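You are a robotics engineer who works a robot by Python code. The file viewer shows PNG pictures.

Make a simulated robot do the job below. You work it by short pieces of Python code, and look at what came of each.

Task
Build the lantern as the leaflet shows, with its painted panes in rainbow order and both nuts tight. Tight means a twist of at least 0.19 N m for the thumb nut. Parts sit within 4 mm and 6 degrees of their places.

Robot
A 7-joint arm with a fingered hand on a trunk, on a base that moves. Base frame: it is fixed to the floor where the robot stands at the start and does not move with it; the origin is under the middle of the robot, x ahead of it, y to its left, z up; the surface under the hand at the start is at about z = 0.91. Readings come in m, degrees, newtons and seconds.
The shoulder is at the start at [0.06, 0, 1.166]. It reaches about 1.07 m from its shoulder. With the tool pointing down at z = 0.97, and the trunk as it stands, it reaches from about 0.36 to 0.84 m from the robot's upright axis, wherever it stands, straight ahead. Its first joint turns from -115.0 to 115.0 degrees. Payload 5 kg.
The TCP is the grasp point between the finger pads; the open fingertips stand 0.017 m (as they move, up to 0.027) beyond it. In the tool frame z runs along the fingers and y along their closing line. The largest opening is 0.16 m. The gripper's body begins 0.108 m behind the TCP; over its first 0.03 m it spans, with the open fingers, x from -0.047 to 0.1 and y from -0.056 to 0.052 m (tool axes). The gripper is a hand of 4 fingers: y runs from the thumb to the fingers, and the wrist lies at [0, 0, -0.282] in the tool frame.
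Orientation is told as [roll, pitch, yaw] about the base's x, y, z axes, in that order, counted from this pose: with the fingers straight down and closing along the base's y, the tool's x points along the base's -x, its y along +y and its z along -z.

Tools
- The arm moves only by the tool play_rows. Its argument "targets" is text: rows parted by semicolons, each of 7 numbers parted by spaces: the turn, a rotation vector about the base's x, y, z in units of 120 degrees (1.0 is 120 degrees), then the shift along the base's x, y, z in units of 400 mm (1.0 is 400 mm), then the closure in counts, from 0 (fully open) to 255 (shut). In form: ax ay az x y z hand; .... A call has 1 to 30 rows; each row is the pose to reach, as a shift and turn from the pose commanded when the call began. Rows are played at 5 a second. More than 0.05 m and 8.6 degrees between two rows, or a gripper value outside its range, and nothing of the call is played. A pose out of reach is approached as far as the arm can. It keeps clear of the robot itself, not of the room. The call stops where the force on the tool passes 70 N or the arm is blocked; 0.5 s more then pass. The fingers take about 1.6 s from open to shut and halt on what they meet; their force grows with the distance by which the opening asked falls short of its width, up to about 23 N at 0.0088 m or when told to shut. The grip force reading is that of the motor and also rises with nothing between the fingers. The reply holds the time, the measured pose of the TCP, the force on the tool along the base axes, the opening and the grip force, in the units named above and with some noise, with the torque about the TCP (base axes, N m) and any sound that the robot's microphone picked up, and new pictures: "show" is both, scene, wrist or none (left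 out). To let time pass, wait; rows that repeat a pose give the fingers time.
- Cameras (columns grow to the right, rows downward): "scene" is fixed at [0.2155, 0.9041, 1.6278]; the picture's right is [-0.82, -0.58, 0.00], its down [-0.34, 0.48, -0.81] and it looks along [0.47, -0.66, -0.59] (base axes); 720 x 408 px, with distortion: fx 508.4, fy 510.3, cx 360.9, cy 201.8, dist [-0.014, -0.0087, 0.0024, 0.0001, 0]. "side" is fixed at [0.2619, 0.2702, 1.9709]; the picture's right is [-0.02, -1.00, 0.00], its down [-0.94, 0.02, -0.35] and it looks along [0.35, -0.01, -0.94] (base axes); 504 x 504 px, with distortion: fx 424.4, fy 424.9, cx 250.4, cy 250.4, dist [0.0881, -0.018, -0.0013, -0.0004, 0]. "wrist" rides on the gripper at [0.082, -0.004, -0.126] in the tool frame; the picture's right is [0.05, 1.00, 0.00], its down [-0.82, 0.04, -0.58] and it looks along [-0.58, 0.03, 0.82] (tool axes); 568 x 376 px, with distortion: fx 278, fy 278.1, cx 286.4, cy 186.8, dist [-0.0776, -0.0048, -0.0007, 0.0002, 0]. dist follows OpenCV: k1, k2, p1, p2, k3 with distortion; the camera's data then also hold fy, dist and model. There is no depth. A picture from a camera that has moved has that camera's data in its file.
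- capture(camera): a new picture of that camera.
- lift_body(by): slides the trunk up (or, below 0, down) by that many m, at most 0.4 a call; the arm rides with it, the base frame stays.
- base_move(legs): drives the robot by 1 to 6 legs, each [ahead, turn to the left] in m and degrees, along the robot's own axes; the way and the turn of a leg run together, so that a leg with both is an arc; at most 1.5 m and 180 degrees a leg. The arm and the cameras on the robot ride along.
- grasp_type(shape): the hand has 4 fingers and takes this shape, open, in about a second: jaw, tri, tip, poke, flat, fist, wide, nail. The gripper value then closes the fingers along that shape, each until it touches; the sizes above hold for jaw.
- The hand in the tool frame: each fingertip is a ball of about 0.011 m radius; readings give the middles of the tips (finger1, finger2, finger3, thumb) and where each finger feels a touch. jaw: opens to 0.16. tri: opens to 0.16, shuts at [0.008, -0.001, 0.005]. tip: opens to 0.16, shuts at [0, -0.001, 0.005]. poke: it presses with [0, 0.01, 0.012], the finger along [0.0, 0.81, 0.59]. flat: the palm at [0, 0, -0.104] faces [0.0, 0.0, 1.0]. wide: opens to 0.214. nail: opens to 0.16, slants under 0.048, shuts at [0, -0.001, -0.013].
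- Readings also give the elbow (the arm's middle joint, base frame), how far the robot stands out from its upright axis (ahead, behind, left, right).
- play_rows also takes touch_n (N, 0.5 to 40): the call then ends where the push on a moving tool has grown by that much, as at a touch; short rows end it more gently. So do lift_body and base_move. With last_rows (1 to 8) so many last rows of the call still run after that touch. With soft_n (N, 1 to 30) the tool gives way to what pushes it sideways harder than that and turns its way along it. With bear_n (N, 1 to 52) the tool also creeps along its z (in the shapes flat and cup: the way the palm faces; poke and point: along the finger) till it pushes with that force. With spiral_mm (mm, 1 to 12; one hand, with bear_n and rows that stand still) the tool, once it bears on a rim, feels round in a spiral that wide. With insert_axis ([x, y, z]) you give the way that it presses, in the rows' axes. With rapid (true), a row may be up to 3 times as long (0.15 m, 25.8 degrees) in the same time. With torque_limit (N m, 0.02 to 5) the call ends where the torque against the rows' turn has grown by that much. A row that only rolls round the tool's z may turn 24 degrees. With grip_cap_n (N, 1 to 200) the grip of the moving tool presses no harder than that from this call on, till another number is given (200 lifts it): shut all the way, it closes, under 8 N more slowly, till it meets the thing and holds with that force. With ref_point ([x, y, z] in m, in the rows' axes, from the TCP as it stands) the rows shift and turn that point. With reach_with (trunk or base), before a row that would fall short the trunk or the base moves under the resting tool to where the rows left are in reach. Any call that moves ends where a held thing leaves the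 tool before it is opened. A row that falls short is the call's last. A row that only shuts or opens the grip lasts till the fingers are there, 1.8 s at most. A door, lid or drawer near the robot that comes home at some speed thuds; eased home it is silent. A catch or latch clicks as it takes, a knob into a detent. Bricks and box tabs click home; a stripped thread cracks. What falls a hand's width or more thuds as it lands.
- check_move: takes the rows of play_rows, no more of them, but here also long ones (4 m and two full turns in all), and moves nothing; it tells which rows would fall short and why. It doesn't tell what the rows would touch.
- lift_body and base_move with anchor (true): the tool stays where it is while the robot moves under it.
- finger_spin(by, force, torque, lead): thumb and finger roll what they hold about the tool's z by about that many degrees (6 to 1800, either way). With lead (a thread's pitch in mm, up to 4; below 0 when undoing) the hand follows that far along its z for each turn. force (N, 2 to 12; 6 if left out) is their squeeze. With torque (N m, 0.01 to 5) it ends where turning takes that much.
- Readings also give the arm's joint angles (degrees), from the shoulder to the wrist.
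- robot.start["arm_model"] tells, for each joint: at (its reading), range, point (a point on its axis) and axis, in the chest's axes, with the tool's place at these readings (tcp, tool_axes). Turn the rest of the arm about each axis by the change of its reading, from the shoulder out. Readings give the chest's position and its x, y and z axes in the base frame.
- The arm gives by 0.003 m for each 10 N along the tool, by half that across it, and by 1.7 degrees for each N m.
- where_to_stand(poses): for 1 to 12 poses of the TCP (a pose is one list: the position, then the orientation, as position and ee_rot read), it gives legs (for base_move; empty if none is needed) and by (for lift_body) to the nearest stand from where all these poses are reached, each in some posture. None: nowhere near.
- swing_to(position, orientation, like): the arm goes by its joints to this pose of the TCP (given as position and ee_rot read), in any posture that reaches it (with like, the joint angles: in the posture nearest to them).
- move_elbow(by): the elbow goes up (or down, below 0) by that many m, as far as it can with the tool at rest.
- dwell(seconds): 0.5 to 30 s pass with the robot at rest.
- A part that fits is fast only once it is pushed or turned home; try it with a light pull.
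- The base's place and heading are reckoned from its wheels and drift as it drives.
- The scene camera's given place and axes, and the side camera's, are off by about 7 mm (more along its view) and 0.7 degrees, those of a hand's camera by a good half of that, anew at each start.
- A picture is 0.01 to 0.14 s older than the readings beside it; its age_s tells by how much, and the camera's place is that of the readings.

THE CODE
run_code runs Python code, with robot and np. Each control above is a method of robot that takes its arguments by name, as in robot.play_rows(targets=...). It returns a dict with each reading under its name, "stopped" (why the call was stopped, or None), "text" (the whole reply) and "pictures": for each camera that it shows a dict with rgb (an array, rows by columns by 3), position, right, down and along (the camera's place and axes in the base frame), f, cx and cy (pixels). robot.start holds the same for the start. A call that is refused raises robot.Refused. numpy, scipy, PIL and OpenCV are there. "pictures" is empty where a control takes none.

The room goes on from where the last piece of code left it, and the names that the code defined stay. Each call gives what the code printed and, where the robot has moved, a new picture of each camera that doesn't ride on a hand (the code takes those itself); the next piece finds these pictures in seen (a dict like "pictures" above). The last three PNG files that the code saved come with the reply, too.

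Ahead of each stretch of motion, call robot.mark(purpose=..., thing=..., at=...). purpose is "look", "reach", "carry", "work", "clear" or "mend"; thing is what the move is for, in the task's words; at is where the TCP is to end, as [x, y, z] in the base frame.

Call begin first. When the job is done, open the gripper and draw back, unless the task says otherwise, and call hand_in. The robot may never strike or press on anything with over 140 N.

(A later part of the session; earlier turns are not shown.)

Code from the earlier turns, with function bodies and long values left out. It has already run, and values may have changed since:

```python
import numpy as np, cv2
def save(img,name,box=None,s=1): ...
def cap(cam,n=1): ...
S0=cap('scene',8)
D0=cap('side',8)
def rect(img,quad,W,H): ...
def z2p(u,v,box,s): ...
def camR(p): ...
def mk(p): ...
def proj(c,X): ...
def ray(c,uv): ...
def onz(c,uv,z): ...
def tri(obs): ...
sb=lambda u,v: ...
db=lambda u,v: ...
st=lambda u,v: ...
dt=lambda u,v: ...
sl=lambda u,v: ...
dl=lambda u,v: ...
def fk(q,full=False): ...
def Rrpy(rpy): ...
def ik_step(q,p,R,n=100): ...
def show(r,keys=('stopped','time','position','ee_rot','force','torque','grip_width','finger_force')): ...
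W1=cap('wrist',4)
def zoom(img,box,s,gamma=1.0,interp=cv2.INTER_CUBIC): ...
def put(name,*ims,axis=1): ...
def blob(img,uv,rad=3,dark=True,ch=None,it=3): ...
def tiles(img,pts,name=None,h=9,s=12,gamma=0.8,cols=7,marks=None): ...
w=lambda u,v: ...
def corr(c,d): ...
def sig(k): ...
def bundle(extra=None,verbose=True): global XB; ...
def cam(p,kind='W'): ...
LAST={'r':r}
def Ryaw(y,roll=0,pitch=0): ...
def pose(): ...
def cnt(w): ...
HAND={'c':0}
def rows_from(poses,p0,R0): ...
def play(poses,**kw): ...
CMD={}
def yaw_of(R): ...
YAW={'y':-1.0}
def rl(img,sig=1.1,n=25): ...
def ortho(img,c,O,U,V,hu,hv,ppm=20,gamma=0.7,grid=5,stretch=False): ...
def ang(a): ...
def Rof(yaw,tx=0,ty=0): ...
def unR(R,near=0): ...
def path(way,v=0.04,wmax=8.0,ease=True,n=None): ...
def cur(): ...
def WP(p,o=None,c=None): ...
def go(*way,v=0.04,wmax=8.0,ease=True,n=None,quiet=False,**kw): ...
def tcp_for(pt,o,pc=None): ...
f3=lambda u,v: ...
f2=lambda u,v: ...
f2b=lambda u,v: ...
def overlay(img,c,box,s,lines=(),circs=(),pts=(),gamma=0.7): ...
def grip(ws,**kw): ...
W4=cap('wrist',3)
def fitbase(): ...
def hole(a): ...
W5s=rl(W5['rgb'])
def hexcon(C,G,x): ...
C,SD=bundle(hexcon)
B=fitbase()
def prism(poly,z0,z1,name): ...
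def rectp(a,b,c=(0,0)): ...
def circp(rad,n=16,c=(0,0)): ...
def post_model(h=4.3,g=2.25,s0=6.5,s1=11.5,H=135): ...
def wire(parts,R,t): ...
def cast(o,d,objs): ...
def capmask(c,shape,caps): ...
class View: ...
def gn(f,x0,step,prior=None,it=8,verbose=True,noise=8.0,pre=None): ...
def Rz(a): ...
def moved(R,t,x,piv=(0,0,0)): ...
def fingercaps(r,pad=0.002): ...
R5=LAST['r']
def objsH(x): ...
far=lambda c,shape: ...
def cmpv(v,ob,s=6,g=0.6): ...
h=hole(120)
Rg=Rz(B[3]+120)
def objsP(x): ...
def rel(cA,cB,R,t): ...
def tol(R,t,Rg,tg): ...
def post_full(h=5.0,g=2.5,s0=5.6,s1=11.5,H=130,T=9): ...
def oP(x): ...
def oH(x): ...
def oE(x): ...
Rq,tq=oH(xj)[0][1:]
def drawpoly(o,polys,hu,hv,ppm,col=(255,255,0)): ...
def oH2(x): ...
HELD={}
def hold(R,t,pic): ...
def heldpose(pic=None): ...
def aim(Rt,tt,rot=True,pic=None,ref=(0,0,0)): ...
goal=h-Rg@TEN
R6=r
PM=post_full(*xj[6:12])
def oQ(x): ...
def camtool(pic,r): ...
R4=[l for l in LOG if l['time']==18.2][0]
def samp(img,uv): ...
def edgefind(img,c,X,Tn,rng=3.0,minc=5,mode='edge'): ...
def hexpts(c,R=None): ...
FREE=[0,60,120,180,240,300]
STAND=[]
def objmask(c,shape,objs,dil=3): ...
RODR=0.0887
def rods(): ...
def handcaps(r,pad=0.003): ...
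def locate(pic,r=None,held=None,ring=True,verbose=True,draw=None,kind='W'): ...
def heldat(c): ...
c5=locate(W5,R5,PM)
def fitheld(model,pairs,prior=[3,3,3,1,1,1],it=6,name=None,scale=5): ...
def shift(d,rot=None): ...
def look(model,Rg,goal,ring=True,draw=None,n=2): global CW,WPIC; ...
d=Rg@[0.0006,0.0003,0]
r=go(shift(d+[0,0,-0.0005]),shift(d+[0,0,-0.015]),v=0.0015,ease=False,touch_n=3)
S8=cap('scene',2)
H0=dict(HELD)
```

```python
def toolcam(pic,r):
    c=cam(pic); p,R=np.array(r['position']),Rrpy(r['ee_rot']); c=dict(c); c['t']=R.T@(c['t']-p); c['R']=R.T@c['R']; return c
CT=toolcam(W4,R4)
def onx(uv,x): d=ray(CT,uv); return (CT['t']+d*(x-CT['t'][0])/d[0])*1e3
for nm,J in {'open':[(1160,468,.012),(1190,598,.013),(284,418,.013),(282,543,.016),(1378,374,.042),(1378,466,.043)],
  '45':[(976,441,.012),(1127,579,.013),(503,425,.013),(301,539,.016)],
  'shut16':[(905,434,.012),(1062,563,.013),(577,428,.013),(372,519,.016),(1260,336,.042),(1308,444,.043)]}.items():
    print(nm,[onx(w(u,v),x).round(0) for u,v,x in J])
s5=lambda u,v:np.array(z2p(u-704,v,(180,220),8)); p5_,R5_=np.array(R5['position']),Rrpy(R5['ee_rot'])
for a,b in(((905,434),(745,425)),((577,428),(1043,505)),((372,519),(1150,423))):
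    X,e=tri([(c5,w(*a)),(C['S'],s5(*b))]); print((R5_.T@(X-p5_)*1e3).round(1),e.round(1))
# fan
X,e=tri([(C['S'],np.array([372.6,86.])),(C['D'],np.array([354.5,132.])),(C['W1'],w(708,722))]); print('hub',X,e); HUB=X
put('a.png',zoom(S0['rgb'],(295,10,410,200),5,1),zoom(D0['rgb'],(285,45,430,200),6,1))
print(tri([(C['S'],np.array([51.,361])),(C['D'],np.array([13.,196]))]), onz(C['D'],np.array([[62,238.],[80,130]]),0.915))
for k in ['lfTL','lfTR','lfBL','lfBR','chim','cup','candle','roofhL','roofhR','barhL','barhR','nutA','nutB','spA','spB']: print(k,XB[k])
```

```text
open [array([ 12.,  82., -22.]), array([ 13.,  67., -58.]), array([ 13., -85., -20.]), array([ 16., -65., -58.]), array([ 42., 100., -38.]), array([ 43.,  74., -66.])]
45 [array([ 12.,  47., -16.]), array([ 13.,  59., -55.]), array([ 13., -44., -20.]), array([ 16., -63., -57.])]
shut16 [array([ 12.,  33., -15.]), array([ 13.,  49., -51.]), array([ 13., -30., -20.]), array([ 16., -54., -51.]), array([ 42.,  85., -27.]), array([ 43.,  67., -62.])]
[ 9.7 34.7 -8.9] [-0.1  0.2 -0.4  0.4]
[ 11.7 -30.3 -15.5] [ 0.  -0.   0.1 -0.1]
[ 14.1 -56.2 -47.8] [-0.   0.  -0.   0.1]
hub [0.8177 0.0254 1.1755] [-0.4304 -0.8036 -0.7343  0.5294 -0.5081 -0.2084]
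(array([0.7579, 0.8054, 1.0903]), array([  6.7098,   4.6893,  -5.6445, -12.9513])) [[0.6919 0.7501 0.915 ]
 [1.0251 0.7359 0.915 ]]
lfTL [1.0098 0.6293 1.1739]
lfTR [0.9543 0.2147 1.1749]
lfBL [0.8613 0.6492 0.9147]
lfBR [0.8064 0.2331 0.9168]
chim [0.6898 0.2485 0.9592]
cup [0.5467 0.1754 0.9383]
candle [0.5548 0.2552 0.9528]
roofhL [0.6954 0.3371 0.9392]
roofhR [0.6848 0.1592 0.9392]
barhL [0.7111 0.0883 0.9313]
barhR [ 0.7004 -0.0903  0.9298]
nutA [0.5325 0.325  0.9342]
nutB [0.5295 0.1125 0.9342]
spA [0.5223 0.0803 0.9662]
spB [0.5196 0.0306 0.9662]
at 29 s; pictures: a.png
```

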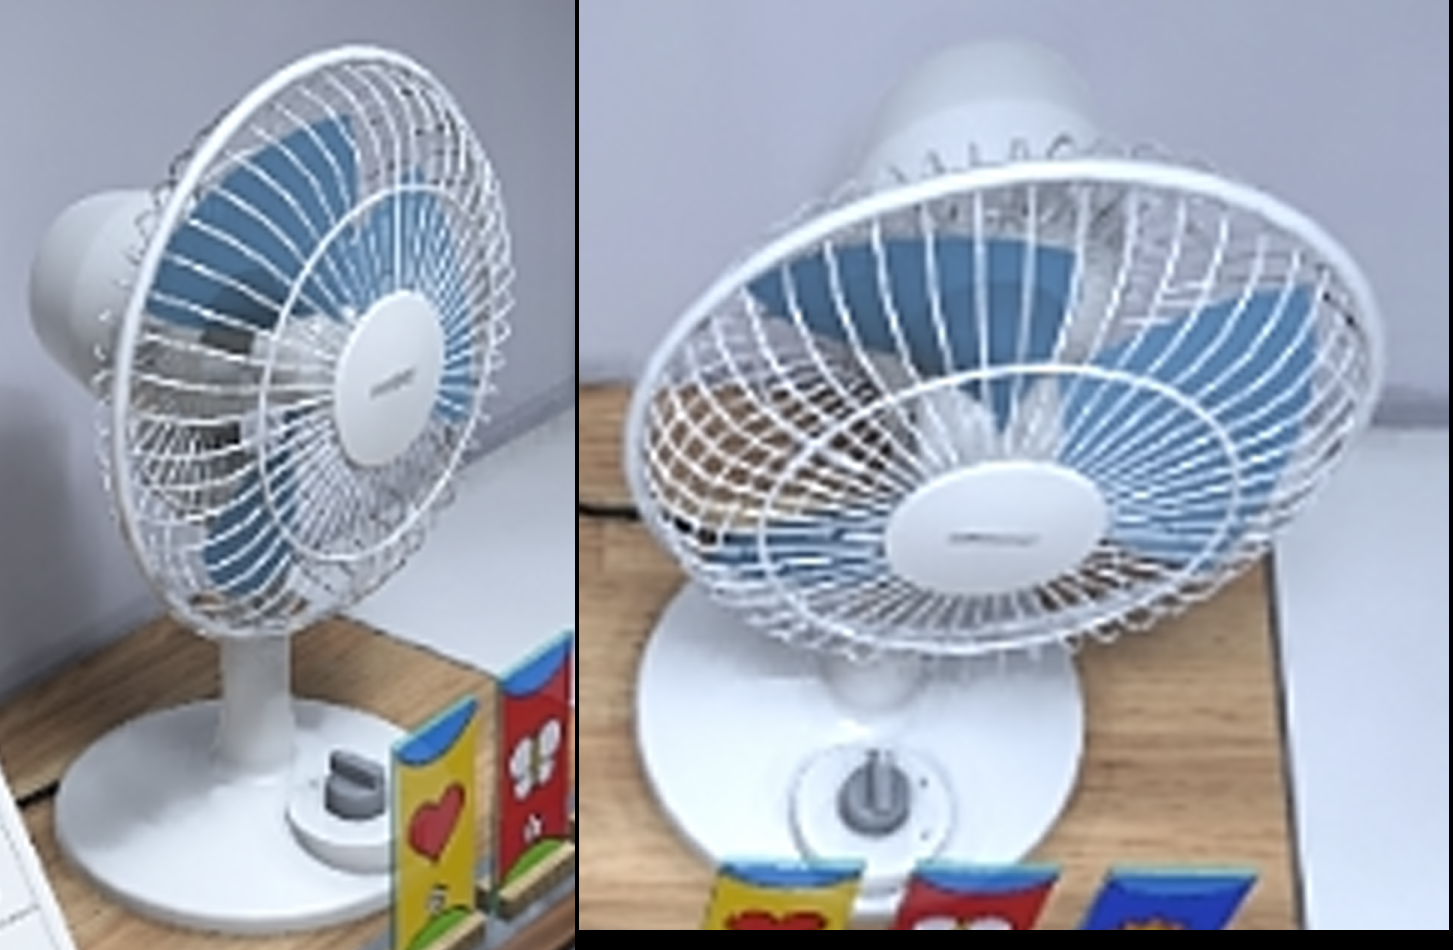

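```python
for z in(1.12,1.14,1.16,1.18): print(z,proj(C['D'],[0.692,0.750,z]).round(1),proj(C['S'],[0.692,0.750,z]).round(1))
def handsph(c,wheld=None):
    wq=160*(1-c/255); wv=max(wq,wheld or 0); I=lambda a:np.interp(wv,[0,12,45,160],a)
    ch=[]
    f2=[(0,wv/2+11,6,11),(0,I([29,35,47,82]),I([-9,-10,-13,-19]),13),(0,I([47,51,59,67]),I([-46,-47,-52,-55]),15),(0,30,-110,15)]
    tb=[(0,-wv/2-13,4,12),(0,I([-26,-31,-44,-85]),-16,14.5),(0,I([-53,-57,-64,-65]),I([-47,-48,-54,-55]),18),(0,-35,-110,18)]
    J=lambda a:np.interp(wq,[0,25,160],a)
    ch=[f2,tb]+[[(x,J([97,123,124]),J([4,-14,-14]),11),(x,J([86,101,101]),J([-22,-34,-34]),13),(x,J([67,74,74]),J([-58,-63,-63]),15),(x,30,-110,15)] for x in(30,-30)]
    S=[np.linspace(a,b,6) for cc in ch for a,b in zip(cc[:-1],cc[1:])]
    S.append(np.array([(x,y,-134,30) for x in(-20,0,20) for y in(-26,0,24)]+[(82,-4,-126,22),(60,-4,-135,12)]+[(0,0,z,42) for z in(-170,-210,-250,-290)]))
    return np.concatenate(S)*1e-3
def boxd(P,cen,yaw,half):
    q=np.abs((P-cen)@Rz(yaw))-half; return np.linalg.norm(np.maximum(q,0),axis=1)+np.minimum(q.max(1),0)
def cyld(P,xy,rad,z0,z1):
    q=np.c_[np.linalg.norm(P[:,:2]-xy[:2],axis=1)-rad,np.abs(P[:,2]-(z0+z1)/2)-(z1-z0)/2]; return np.linalg.norm(np.maximum(q,0),axis=1)+np.minimum(q.max(1),0)
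OB={}
def addcyl(k,xy,rad,z1,z0=0.9): xy=np.array(xy); OB[k]=lambda P:cyld(P,xy,rad,z0,z1)
def addbox(k,cen,yaw,size): cen=np.array(cen); OB[k]=lambda P:boxd(P,cen,yaw,np.array(size)/2)
for a in(0,180): addcyl('rod%d'%a,B[:3]+RODR*ang(B[3]+a),0.003,1.136)
TP=[np.array([0.5909,0.1065,0.9368])+i*0.0442*ang(-93.1) for i in range(6)]
for i in range(1,6): addbox('tp%d'%i,TP[i]+[-0.002,0,0.06],-3.1,(0.016,0.025,0.141))
PANES=['red','ora','yel','grn','blu','pur']
for k in PANES: addbox(k,(XB[k+'L']+XB[k+'R'])/2-[0,0,0.065],-3.1,(0.004,0.058,0.13))
def fand(P):
    q=(P-HUB)@Rz(-3); rr=np.hypot(q[:,1],q[:,2]); front=np.interp(rr,[0,0.07,0.1,0.125],[0,0.004,0.015,0.04])
    return np.hypot(np.maximum(front-q[:,0],0),np.maximum(rr-0.125,0))
OB['fan']=fand
nl=np.cross(XB['lfTL']-XB['lfBL'],XB['lfBR']-XB['lfBL']); nl/=np.linalg.norm(nl); nl*=-np.sign(nl[0])
OB['leaflet']=lambda P:np.hypot(np.maximum((P-XB['lfBL'])@nl,0),np.maximum(np.maximum(0.21-P[:,1],P[:,1]-0.655),0))
addbox('oven',[0.86,0.742+0.2,1.04],-3,(0.34,0.4,0.27)); addbox('table',[0.8,0.3,0.82],-3,(0.7,1.6,0.2))
addcyl('base',B[:3],0.1,0.929); addcyl('roof',XB['chim'],0.1,0.94); addcyl('chim',XB['chim'],0.021,0.96); addcyl('candle',XB['candle'],0.02,0.968); addcyl('cup',XB['cup'],0.023,0.939)
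for k in('spA','spB'): addcyl(k,XB[k],0.007,0.967)
for k in('nutA','nutB'): addcyl(k,XB[k],0.014,0.935)
def clear(*way,carry=None,skip=(),wheld=None,top=4,start=None):
    rows=path([cur() if start is None else start]+list(way),0.005,2,False); best={}
    for i,(p,R,c) in enumerate(rows):
        for nm,S in(('hand',handsph(c,wheld)),('held',carry)):
            if S is None: continue
            P=p+S[:,:3]@R.T
            for k,f in OB.items():
                if k in skip or (nm,k) in skip: continue
                dd=f(P)-S[:,3]; j=dd.argmin()
                if dd[j]<best.get((nm,k),(9,))[0]: best[(nm,k)]=(dd[j],i/len(rows),(S[j,:3]*1e3).round().tolist())
    L_=sorted(best.items(),key=lambda kv:kv[1][0])
    print('clear:','; '.join('%s-%s %.0fmm @%.2f %s'%(k[0],k[1],v[0]*1e3,v[1],v[2]) for k,v in L_[:top])); return L_[0][1][0]
def postgoal(a): return Rz(B[3]+a), hole(a)+0.001*ang(B[3]+a)
def placed_post(a):
    R,t=postgoal(a); FREE.remove(a); STAND.append((PM[:5],R,t)); addbox('post%d'%a,t+R@[-0.002,0,0.065],B[3]+a,(0.016,0.025,0.131))
# first post's pose in the tool frame, for later grasps
Rt0=Rrpy(R4['ee_rot']); print('post0 top in tool',(Rt0.T@(tq+[0,0,0.1306]-R4['position'])*1e3).round(1))
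GOFF=np.array(R4['position'])-tq; print(GOFF)
s=cur(); og=(-93.1,-3.8,0); tg2=TP[2]+GOFF+[-0.0003,-0.0005,0]; c34=cnt(0.034)
way=[WP(s[:3]+[0,0,0.002],c=c34),WP(s[:3]+[0,0,0.04],c=c34),WP([0.71,0.53,1.16],(-76,-3.8,0),c34),WP([0.63,0.20,1.16],(-90,-3.8,0),c34),WP(tg2+[0,0.02,0.06],og,c34),WP(tg2+[0,0,0.035],og,c34),WP(tg2,og,c34)]
clear(*way)
```

```text
1.12 [ 22.  203.1] [121.2 346.4]
1.14 [ 17.1 198.9] [116.6 335.7]
1.16 [ 12.  194.5] [111.9 324.5]
1.18 [  6.7 189.9] [107.  312.9]
post0 top in tool [-0.5  0.9 -9.3]
[-0.0003  0.0006  0.1212]
clear: hand-tp2 8mm @0.97 [0.0, -30.0, 4.0]; hand-rod0 21mm @0.25 [0.0, -30.0, 4.0]; hand-ora 22mm @0.99 [0.0, 43.0, -12.0]; hand-pur 23mm @0.99 [0.0, 43.0, -12.0]
at 29 s; pictures: none, as the robot has not moved
```

```python
def release(wopen,thing,up=0.0):
    robot.mark(purpose='clear',thing=thing,at=[float(v) for v in CMD['p']+[0,0,0.04]])
    return go(WP(CMD['p']+[0,0,up],c=cnt(wopen)),n=1,ease=False,quiet=True)
def fitstand(model,R,t,views,prior=[3,3,1.5,.15,.15,1],it=5,name=None,scale=5):
    o=lambda x:[(model,*moved(R,t,x))]; VV=[]
    for pic,c,rr,bg,ex in views:
        m=capmask(c,pic['rgb'].shape,handcaps(rr,0.0))
        if ex is not None: m|=ex
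        VV.append(View(pic['rgb'],c,o(np.zeros(6)),1.15,excl=m,margin=4,cell=7,ss=3) if c['f']<300 else View(pic['rgb'],c,o(np.zeros(6)),0.42,bg=bg,excl=m,wt=0.6,margin=2,cell=6))
    x,_=gn(lambda x:np.concatenate([v.res(o(x)) for v in VV]),np.zeros(6),[.4,.4,.6,.15,.15,1],prior=prior,it=it,pre=lambda x:[v.reweight(o(x),10) for v in VV])
    if name: put(name,*[i for v in VV for i in cmpv(v,o(x),scale)])
    return moved(R,t,x)
release(0.034,'first post'); placed_post(120)
robot.mark(purpose='reach',thing='second post',at=list(map(float,tg2)))
r=go(*way[1:-1],ease=True,quiet=True); r=go(way[-1],v=0.015)
Wg=cap('wrist',2); Sg=cap('scene',2); cg=cam(Wg)
# where the first post stood relative to the camera when gripped
c4=cam(W4); REL0=(c4['R'].T@Rq,c4['R'].T@(tq-c4['t']))
Re,te=cg['R']@REL0[0],cg['R']@REL0[1]+cg['t']
print('expected from map',tol(Rz(-3.1),TP[2],Re,te).round(2))
put('a.png',overlay(rl(Wg['rgb']),cg,(235,70,345,220),6,wire(PM[:5],Re,te),gamma=0.55),zoom(Sg['rgb'],(200,260,330,400),5,0.8))
```

```text
{'stopped': None, 'time': 35.8, 'position': [0.5865, 0.018, 1.0585], 'ee_rot': [3.8, -0.1, -93.1], 'force': [1.0, 0.3, 0.2], 'torque': [0.01, -0.02, 0.0], 'grip_width': 0.0347, 'finger_force': 0.0}
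expected from map [ 1.12  0.75  2.18  0.14 -0.17  0.11]
at 36 s; pictures: scene, side, a.png
```

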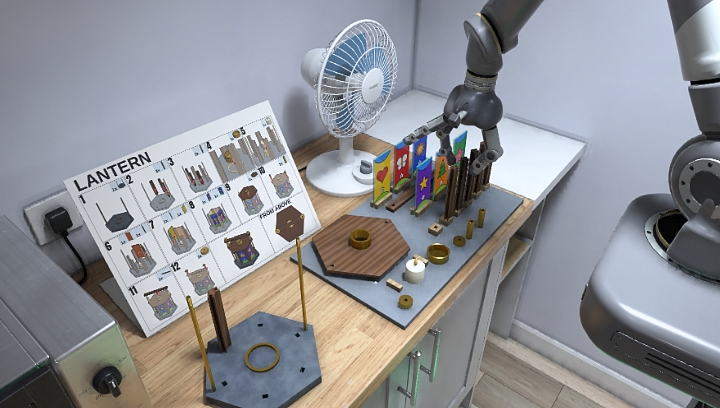

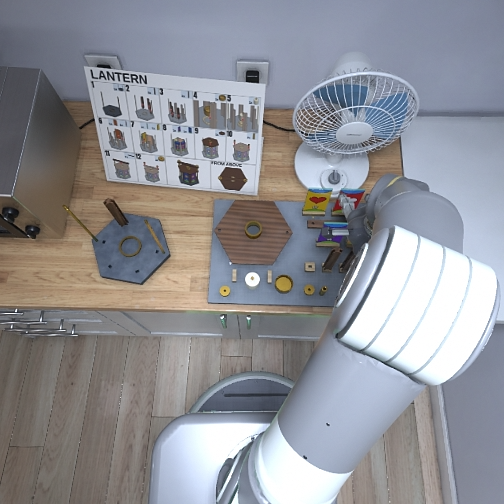

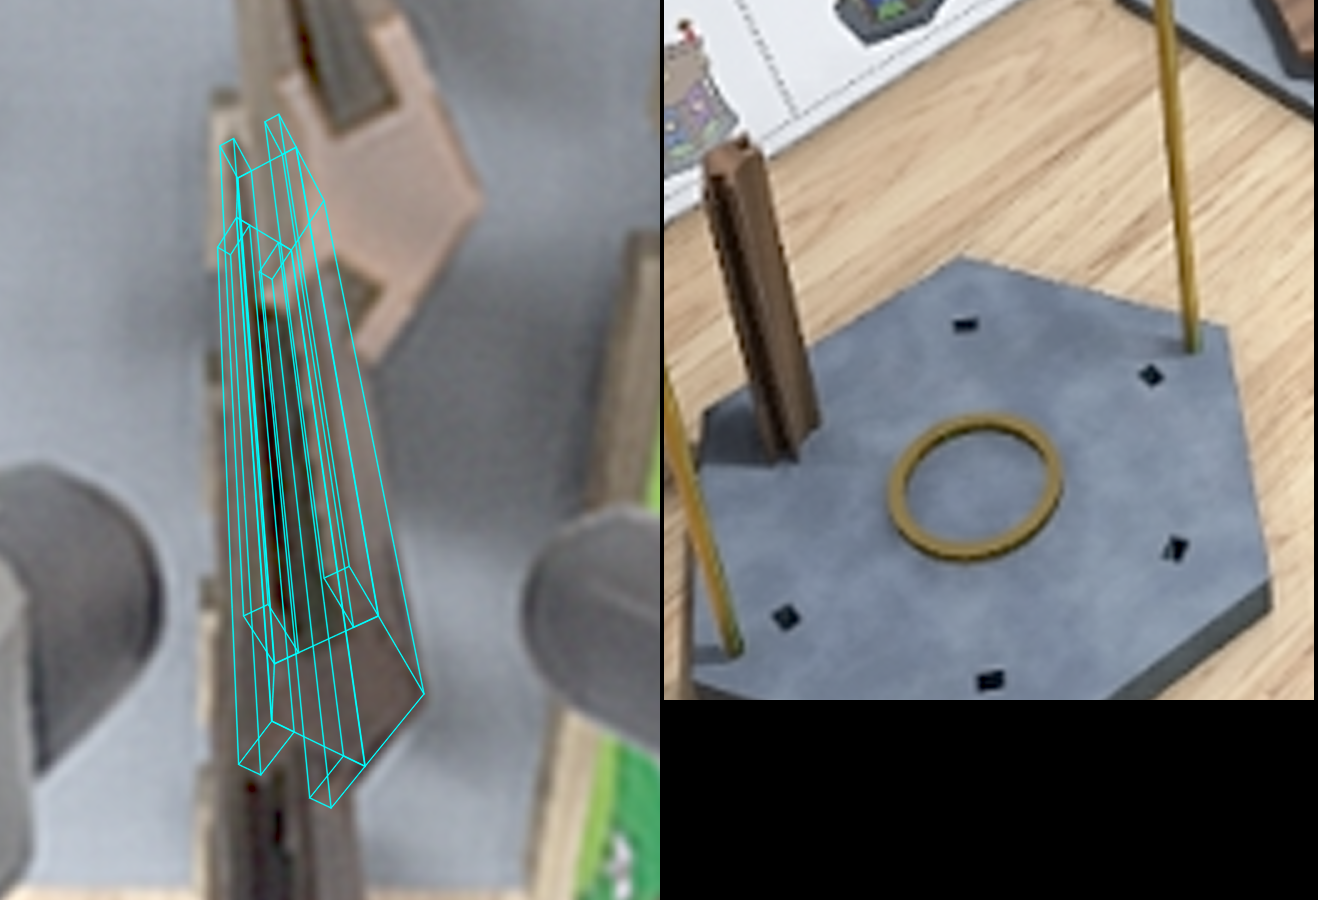

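```python
POSTS=np.array([(0,0,z,0.012) for z in np.linspace(-0.005,0.125,12)])
def held_spheres(loc):
    """spheres given in the held thing's frame, in the tool frame"""
    R=CT['R']@HELD['R']; t=CT['R']@HELD['t']+CT['t']; return np.c_[loc[:,:3]@R.T+t,loc[:,3]]
def tcp_goal(Rt,tt,near):
    """TCP waypoint that puts the held thing at Rt,tt (by the nominal camera mount)"""
    R=CT['R']@HELD['R']; t=CT['R']@HELD['t']+CT['t']; Rtool=Rt@R.T
    return np.r_[tt-Rtool@t,unR(Rtool,near),HAND['c']]
def mix(a,b,f,p):
    s=a+(b-a)*f; s[:3]=p; return s
def up(s,dz): s=np.array(s); s[2]+=dz; return s
r=grip([0.022,0.014,0.008,0.0,0.0]); del OB['tp2']
HELD['R'],HELD['t']=H0['R'].copy(),H0['t'].copy()
Rg,goal=postgoal(60); s=cur(); g=tcp_goal(Rg,goal,-132); print(g)
way=[up(s,0.13),mix(s,g,0.1,[0.595,0.04,1.225]),mix(s,g,0.3,[0.64,0.17,1.225]),mix(s,g,0.9,[0.71,0.46,1.16]),up(g,0.075),up(g,0.04),up(g,0.018)]
clear(*way,carry=held_spheres(POSTS),wheld=12)
```

```text
{'stopped': None, 'time': 38.3, 'position': [0.5868, 0.0178, 1.0588], 'ee_rot': [3.8, -0.1, -93.2], 'force': [-0.3, -0.5, -0.2], 'torque': [0.01, 0.03, -0.02], 'grip_width': 0.0153, 'finger_force': 16.1}
[[0.0298, 0.0954, 0.0046], [0.0006, 0.0134, 0.0042], [-0.0299, 0.0966, 0.0047], [-0.0001, -0.018, 0.0033]] {'touch': [None, [0.0031, 0.0042, 0.0044], None, [-0.0002, -0.0091, 0.0031]]}
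[   0.7138    0.5227    1.0519 -132.6303   -3.6764   -0.3903  255.    ]
clear: held-base 1mm @0.99 [-2.0, -8.0, 128.0]; held-table 3mm @0.00 [-2.0, -8.0, 128.0]; held-tp1 13mm @0.20 [-2.0, -8.0, 128.0]; hand-pur 17mm @0.00 [30.0, 97.0, 4.0]
at 38 s; pictures: scene, side
```

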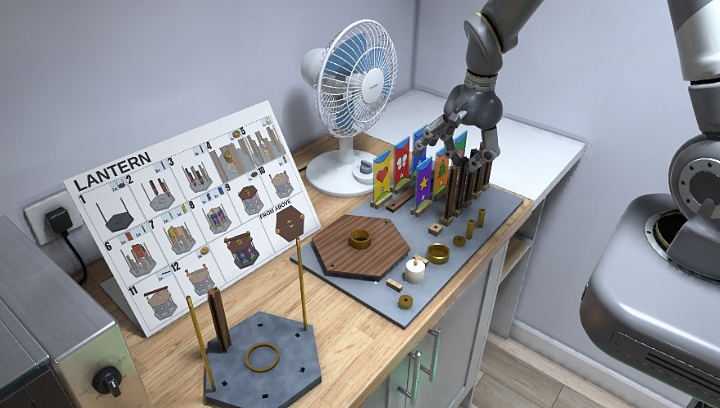

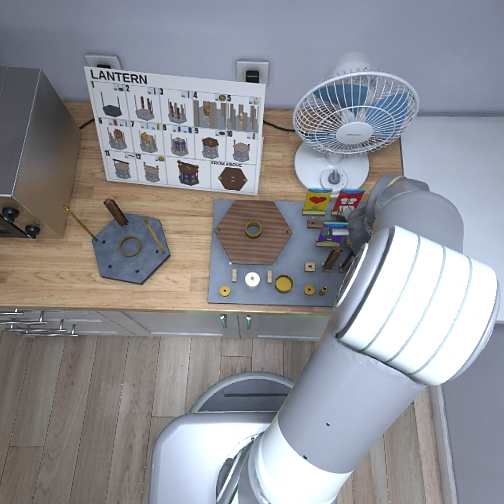

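```python
def path(way,v=0.04,wmax=8.0,ease=True,n=None):
    P=np.array(way,float)
    d=np.maximum(np.linalg.norm(np.diff(P[:,:3],axis=0),axis=1)/v,np.linalg.norm(np.diff(P[:,3:6],axis=0),axis=1)/wmax); d=np.maximum(d,1e-3)
    s=np.r_[0,np.cumsum(d)]
    a,b={True:([.35,.75],[.75,.35]),False:([],[]),'soft':([.12,.25,.45,.75],[.75,.45,.25,.12]),'out':([.12,.25,.45,.75],[.75,.35]),'in':([.35,.75],[.75,.45,.25,.12])}[ease]
    if n is None: st=np.r_[a,np.ones(max(int(np.ceil(s[-1]-sum(a)-sum(b)-1e-6)),0 if ease else 1)),b]
    else: st=np.ones(n)
    u=np.cumsum(st)/st.sum()*s[-1]
    Q=np.array([np.interp(u,s,P[:,i]) for i in range(7)]).T
    return [(q[:3],Rof(*q[3:6]),q[6]) for q in Q]
BG={'S':S0['rgb']}
def measure(model,Rg,goal,prior=[3,3,2,1.5,1.5,4],name='a.png',ring=True,it=7):
    global SPIC
    look(model,Rg,goal,ring); SPIC=cap('scene',2); r=LAST['r']
    fitheld(model,[(WPIC,CW,r,CW,None),(SPIC,C['S'],r,CW,BG['S'])],prior=prior,it=it,name=name)
    e=tol(*heldat(CW),Rg,goal); print('measured',e.round(2)); return e
BG['S']=Sg['rgb']
robot.mark(purpose='carry',thing='second post',at=list(map(float,g[:3])))
r=go(*way,ease='soft',v=0.045); print(r['touch'])
e=measure(PM,Rg,goal)
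```

```text
{'stopped': None, 'time': 43.2, 'position': [0.7137, 0.5215, 1.0703], 'ee_rot': [3.6, -0.3, -132.4], 'force': [0.6, -0.6, -0.2], 'torque': [-0.02, -0.03, -0.03], 'grip_width': 0.0132, 'finger_force': 16.2}
[None, [0.0014, 0.0025, 0.0042], None, [0.0015, -0.0076, 0.0027]]
locate: n 54 holes [180, 240, 300] med err 0.10 d [ 2.5 -0.9 -0.3] [-0.1  -0.06  0.04]
offset [ 1.74  0.55 18.13  0.02  0.11  0.26]
fit [-0.39  0.91  1.74 -0.73  0.73  4.2 ] sd [0.05 0.04 0.08 0.03 0.03 0.1 ] rms 4.68 it 5
measured [ 1.35  1.46 19.87 -0.71  0.84  4.46]
at 43 s; pictures: scene, side, a.png
```

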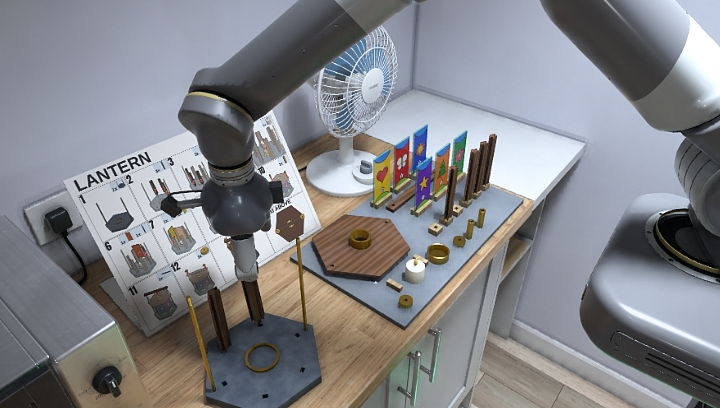

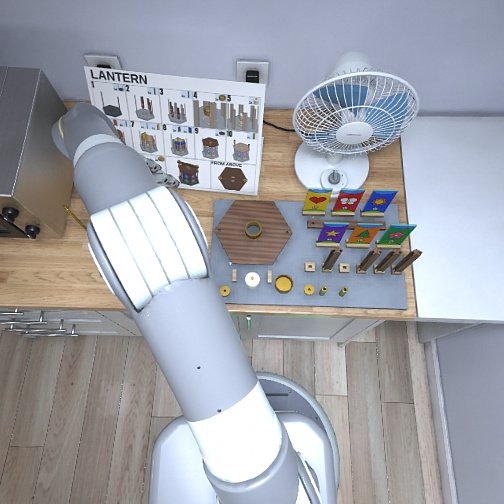

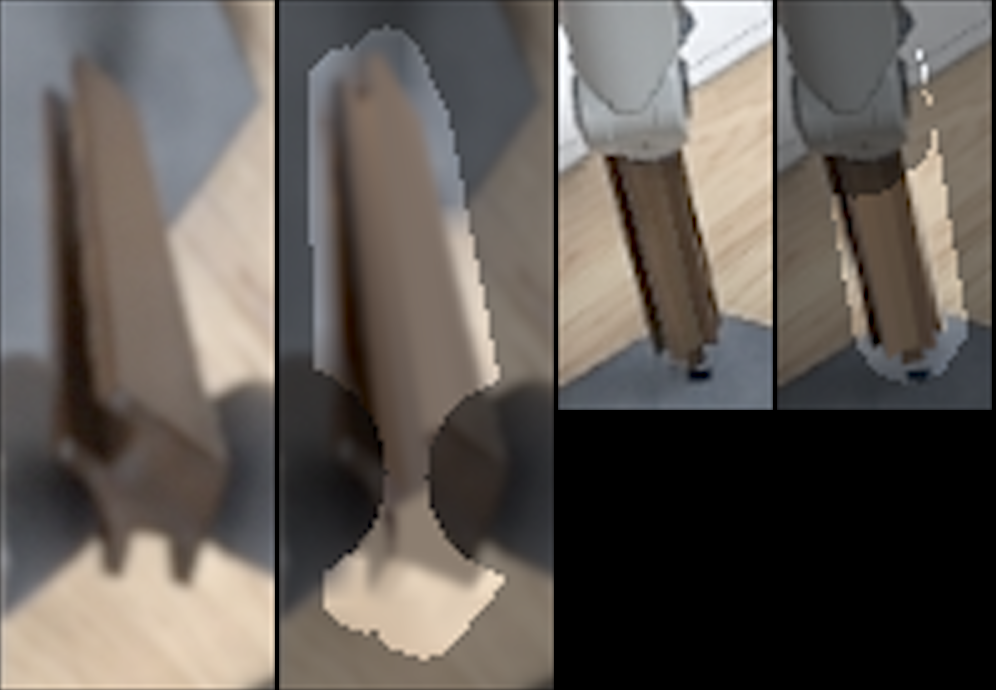

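```python
HELD['R'],HELD['t']=moved(H0['R'],H0['t'],[1.0,3.0,0,0,0,28])
for i in range(2): fitheld(PM,[(WPIC,CW,r,CW,None),(SPIC,C['S'],r,CW,BG['S'])],prior=[3,3,2,1.5,1.5,6],it=7,name='a.png')
e=tol(*heldat(CW),Rg,goal); print(e.round(2))
put('b.png',overlay(rl(WPIC['rgb']),CW,(255,75,320,205),7,wire(PM,*heldat(CW)),gamma=0.6),overlay(SPIC['rgb'],C['S'],(235,270,280,335),12,wire(PM,*heldat(CW)),gamma=0.6))
```

```text
fit [-2.35  0.62 -0.04 -1.09  1.59 -0.96] sd [0.04 0.04 0.08 0.03 0.03 0.11] rms 4.2 it 5
fit [-0.17 -0.22  1.58 -0.85  0.08 -2.4 ] sd [0.04 0.03 0.08 0.03 0.02 0.11] rms 3.8 it 6
[ 0.34  2.76 19.68 -2.29  1.24 24.9 ]
at 43 s; pictures: a.png, b.png
```

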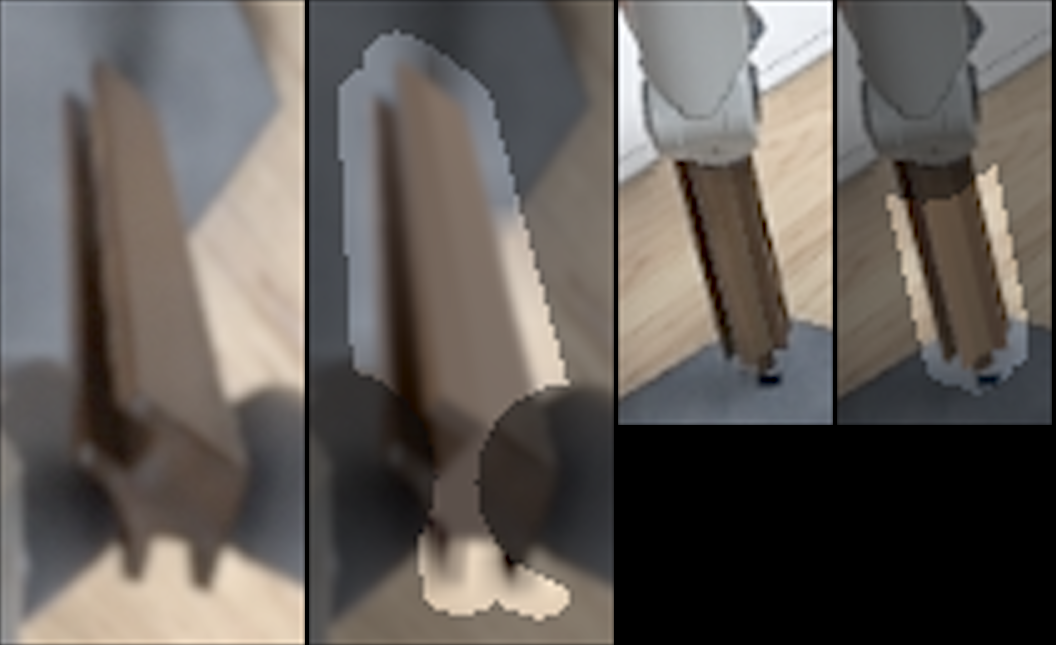

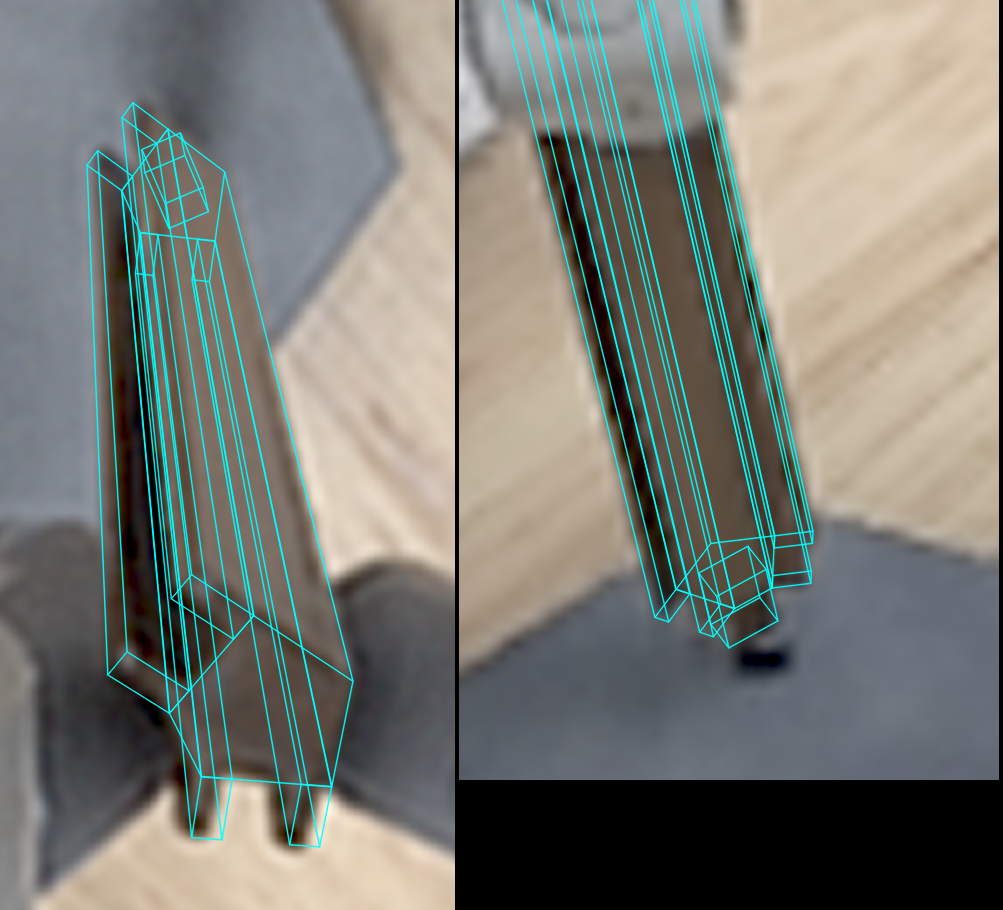

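```python
def fitheld(model,pairs,prior=[3,3,3,1,1,1],it=6,name=None,scale=5,topz=0.1306,rounds=1):
    for rd in range(rounds):
        H0=(HELD['R'],HELD['t']); VO=[]
        for pic,c,rr,cw,bg in pairs:
            o=lambda x,cw=cw:[(model,*moved(cw['R']@H0[0],cw['R']@H0[1]+cw['t'],x,(0,0,topz/2)))]
            ob=o(np.zeros(6)); ex=capmask(c,pic['rgb'].shape,handcaps(rr,-0.001 if bg is None else 0.003))
            if bg is None:
                if model is not None and topz:
                    ex&=~objmask(c,ex.shape,[([dict(P,z=(P['z'][1]-0.001,P['z'][1])) for P in model if P['name']!='tenon'],*ob[0][1:])],3)
                ex|=objmask(c,ex.shape,[(p_,R_,t_) for p_,R_,t_ in rods()+STAND if np.linalg.norm((t_-c['t'])[:2])<np.linalg.norm((ob[0][2]-c['t'])[:2])],2)
                v=View(pic['rgb'],c,ob,1.15,excl=ex,margin=4,cell=6,ss=3)
            else:
                ex|=objmask(c,ex.shape,[(p_,R_,t_) for p_,R_,t_ in rods()+STAND if np.linalg.norm((t_-c['t'])[:2])<np.linalg.norm((ob[0][2]-c['t'])[:2])],1)
                v=View(pic['rgb'],c,ob,0.42,bg=bg,excl=ex,wt=0.8,margin=3)
            VO.append((v,o))
        x,_=gn(lambda x:np.concatenate([v.res(o(x)) for v,o in VO]),np.zeros(6),[.3,.3,.5,.2,.2,1.5],prior=prior,it=it,pre=lambda x:[v.reweight(o(x),10) for v,o in VO])
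        HELD['R'],HELD['t']=moved(*H0,x,(0,0,topz/2))
    if name: put(name,*[i for v,o in VO for i in cmpv(v,o(x),scale)])
    return x
HELD['R'],HELD['t']=moved(HELD['R'],HELD['t'],[0,0,0,0,0,-3])
fitheld(PM,[(WPIC,CW,r,CW,None),(SPIC,C['S'],r,CW,BG['S'])],prior=[3,3,2,1.5,1.5,6],it=8,rounds=2)
e=tol(*heldat(CW),Rg,goal); print(e.round(2))
put('b.png',overlay(rl(WPIC['rgb']),CW,(255,75,320,205),7,wire(PM,*heldat(CW)),gamma=0.6),overlay(SPIC['rgb'],C['S'],(235,270,280,335),12,wire(PM,*heldat(CW)),gamma=0.6))
```

```text
fit [-0.19  0.28  0.98 -0.61  0.19 -1.97] sd [0.02 0.03 0.08 0.03 0.02 0.09] rms 3.42 it 5
fit [ 0.04 -0.06  0.19 -0.04  0.02 -0.26] sd [0.02 0.03 0.08 0.03 0.02 0.08] rms 3.42 it 4
[ 0.17  2.18 20.89 -3.02  1.21 19.68]
at 43 s; pictures: b.png
```

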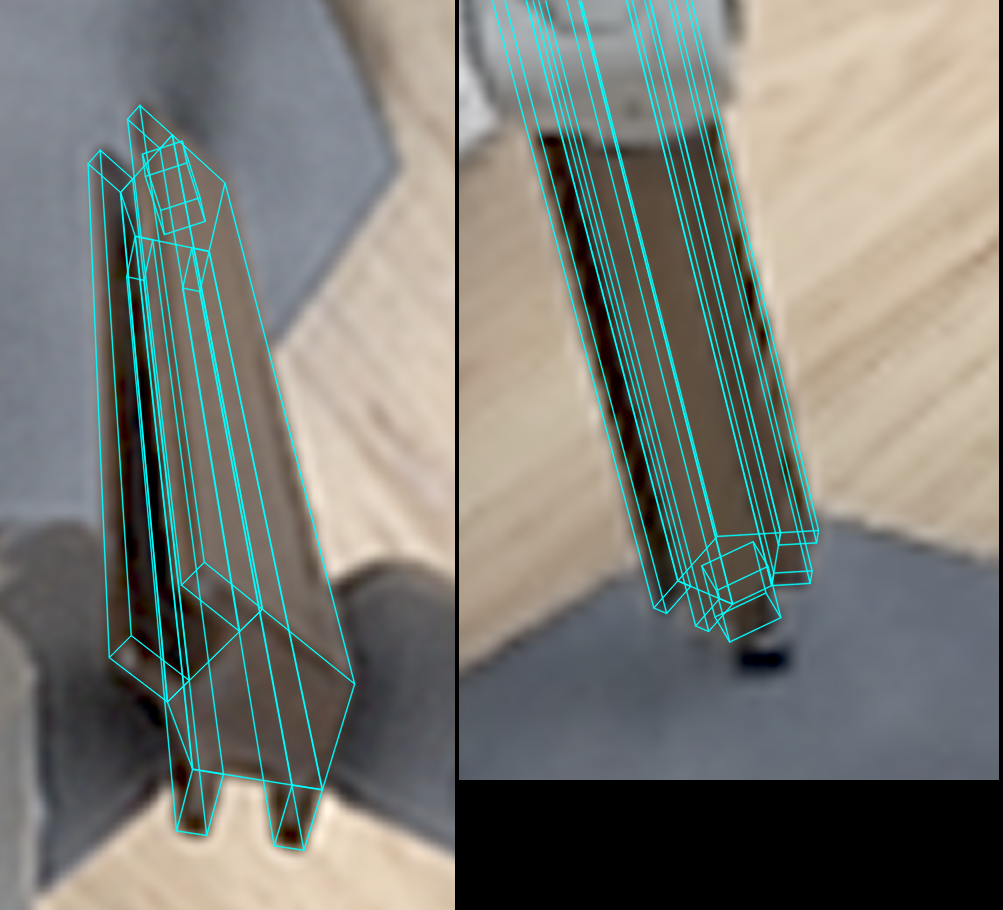

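```python
def aim(Rt,tt,rot=True,gain=1.0):
    R,t=heldat(CW); p=CW['t']+CW['R']@(-CT['R'].T@CT['t'])
    Q=Rt@R.T if rot else np.eye(3); pn=tt+Q@(p-t); d=pn-p; d[:2]*=gain
    return np.r_[CMD['p']+d,unR(Q@CMD['R'],YAW['y']),HAND['c']]
wp=aim(Rg,goal+[0,0,0.0155]); print(wp-cur()); clear(wp,wheld=12)
r=go(wp,wmax=6); print(r['touch'])
e=measure(PM,Rg,goal,prior=[2,2,1,1,1,3])
```

```text
[ -0.0083  -0.004   -0.0055 -19.9021  -0.6554   3.1759   0.    ]
clear: hand-post120 32mm @0.91 [0.0, -29.0, -12.0]; hand-rod0 39mm @0.91 [-30.0, 37.0, -100.0]; hand-rod180 63mm @0.91 [0.0, -57.0, -48.0]; hand-leaflet 97mm @0.00 [30.0, 97.0, 4.0]
{'stopped': None, 'time': 44.9, 'position': [0.707, 0.5183, 1.0631], 'ee_rot': [4.1, 2.6, -152.4], 'force': [-0.2, 0.8, -0.5], 'torque': [0.0, 0.01, 0.01], 'grip_width': 0.0131, 'finger_force': 16.0}
[None, [0.0011, 0.0026, 0.0044], None, [-0.0003, -0.0071, 0.0031]]
locate: n 56 holes [240] med err 0.09 d [ 2.1  0.1 -0.4] [-0.07  0.   -0.25]
offset [ 0.82  0.72 14.74 -0.12  0.3  -0.15]
fit [-0.17 -0.06 -0.27 -0.07  0.03  0.08] sd [0.02 0.03 0.09 0.04 0.02 0.1 ] rms 3.49 it 4
measured [ 0.62  0.58 14.47 -0.19  0.33 -0.08]
at 45 s; pictures: scene, side, a.png
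```

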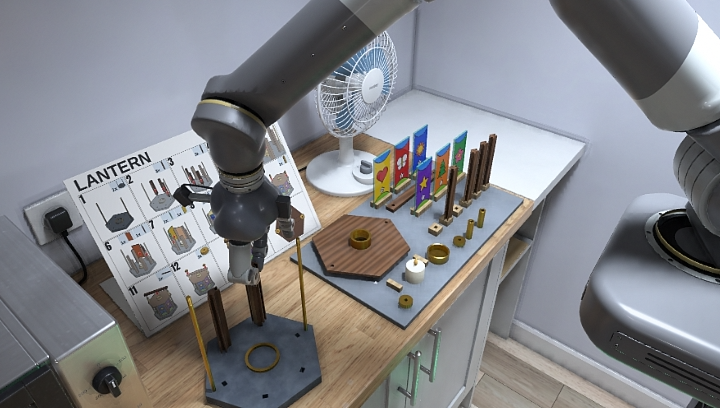

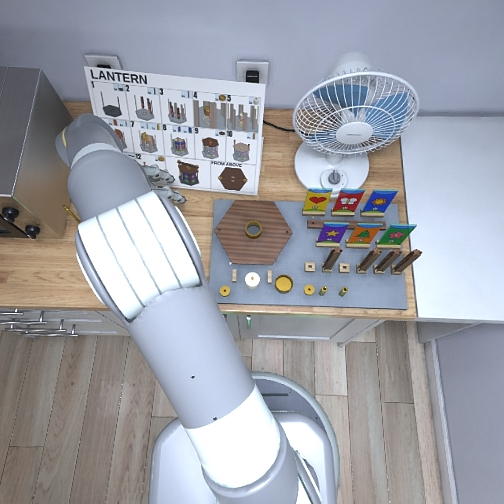

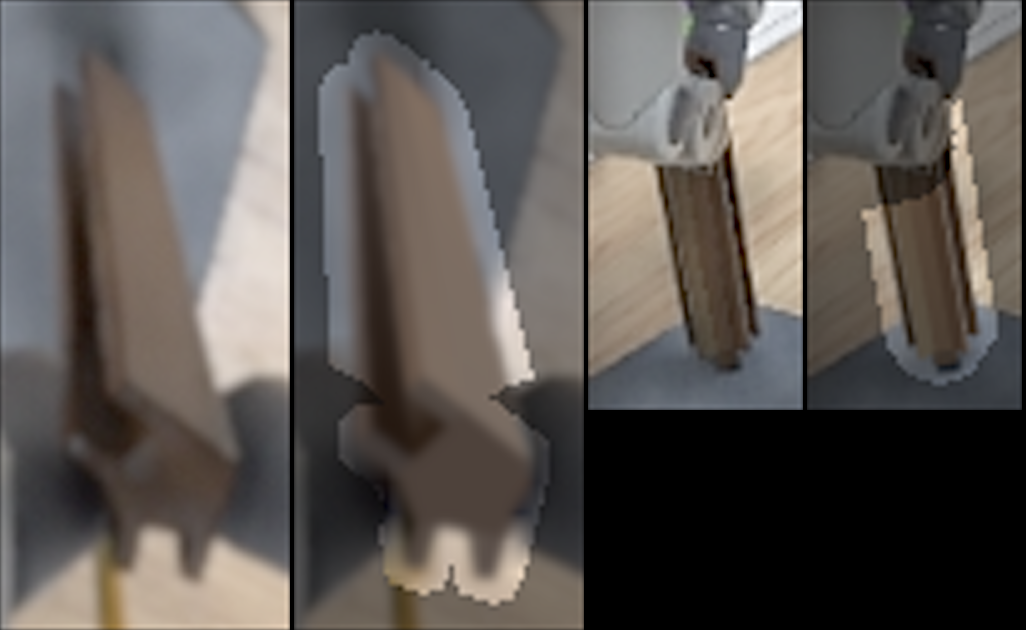

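```python
def insert(e,Rg,goal,thing,gain=0.6,over=0.002,touch=4,v=0.002,model=None,first=0.001,ring=True):
    robot.mark(purpose='work',thing=thing,at=[float(a) for a in CMD['p']-[0,0,e[2]*1e-3]])
    d=-gain*Rg@np.r_[e[:2],0]*1e-3
    r=go(shift(d+[0,0,-first]),shift(d+[0,0,-e[2]*1e-3-over]),v=v,ease=False,touch_n=touch)
    return look(model or PM,Rg,goal,ring)
e2=insert(e,Rg,goal,'second post')
```

```text
{'stopped': "stopped in row 9: the force on the tool changed by as much as was asked; the commanded pose now lies on the row's line, as far along as the tool got", 'time': 47.5, 'position': [0.7064, 0.5188, 1.0496], 'ee_rot': [4.1, 2.6, -152.3], 'force': [0.2, -0.5, 1.6], 'torque': [0.02, -0.03, 0.0], 'grip_width': 0.0134, 'finger_force': 16.1}
locate: n 53 holes [240] med err 0.10 d [ 4.4 -1.6 -0.3] [-0.07 -0.04 -0.23]
offset [ 0.21  0.64  0.8  -0.14  0.32 -0.02]
at 47 s; pictures: scene, side
```

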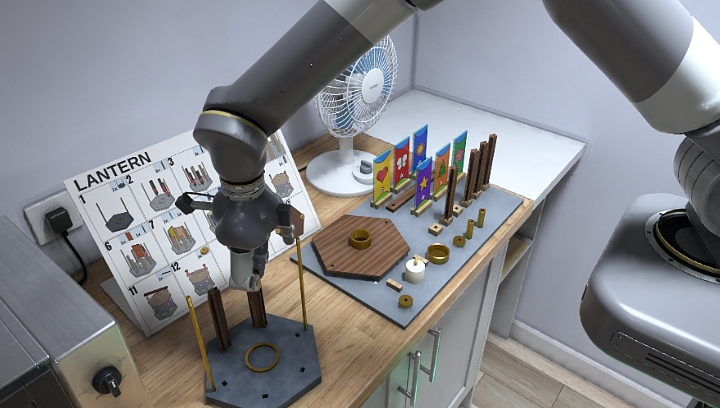

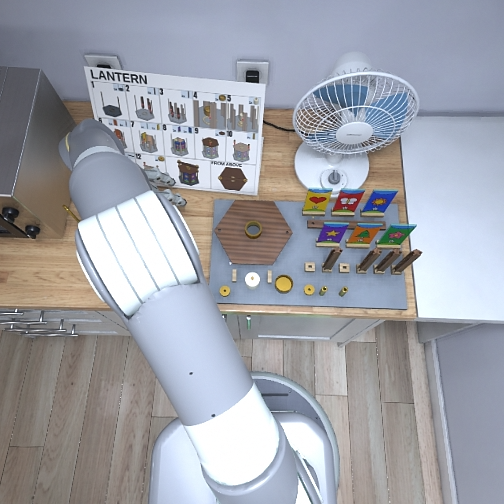

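```python
r=LAST['r']; H1=dict(HELD)
SPIC=cap('scene',2); fitheld(PM[:5],[(WPIC,CW,r,CW,None),(SPIC,C['S'],r,CW,BG['S'])],prior=[2,2,2,1,1,3]); print('seat',tol(*heldat(CW),Rg,goal).round(2))
def inobj(H,r):
    R=CT['R']@H['R']; t=CT['R']@H['t']+CT['t']; f=lambda p:(R.T@(np.array(p)-t)*1e3).round(1)
    return [f(r['fingertips'][1]),f(r['fingertips'][3]),f(r['touch'][1]),f(r['touch'][3])]
print('grip 2',inobj(H1,r)); print('grip 1',inobj(H0,R6))
```

```text
fit [-0.34 -0.23  0.77 -0.5   0.68 -0.14] sd [0.02 0.04 0.11 0.04 0.03 0.11] rms 3.47 it 4
seat [-0.9  -0.16  1.58 -0.65  1.   -0.16]
grip 2 [array([  9.1,  -9.1, 117. ]), array([-17.1,   0.7, 116.8]), array([  3.1,  -5.5, 116.6]), array([ -7.7,  -1.3, 116.4])]
grip 1 [array([ 13.2,   2.9, 119.6]), array([-17.3,   2.6, 119.2]), array([  6. ,   2.3, 119.8]), array([ -7.2,   3. , 119.5])]
at 47 s; pictures: none, as the robot has not moved
```

```python
R1={'position':[0.5337,0.0254,1.2985],'ee_rot':[0.1,0,-1.0],'fingertips':[[0.0301,0.1243,-0.0144],[0.0004,0.0902,0.0059],[-0.0301,0.1239,-0.0142],[0.0001,-0.0938,0.0038]]}
W1s=rl(W1['rgb']); cir=lambda r:[(np.array(t),0.011) for t in r['fingertips']]
put('a.png',zoom(SPIC['rgb'],(243,305,278,338),14,0.6),overlay(SPIC['rgb'],C['S'],(243,305,278,338),14,wire(PM[:5],Rg,goal),gamma=0.6),overlay(rl(WPIC['rgb']),CW,(258,78,298,118),12,wire(PM[:5],Rg,goal),gamma=0.6))
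put('b.png',overlay(W1s,CT,(95,130,170,200),6,circs=cir(R1)),overlay(W1s,CT,(410,145,485,215),6,circs=cir(R1)),overlay(W5s,CT,(450,105,525,175),6,circs=cir(R5)))
print(CT['t'])
```

```text
[ 0.0825 -0.0068 -0.1282]
at 47 s; pictures: a.png, b.png
```

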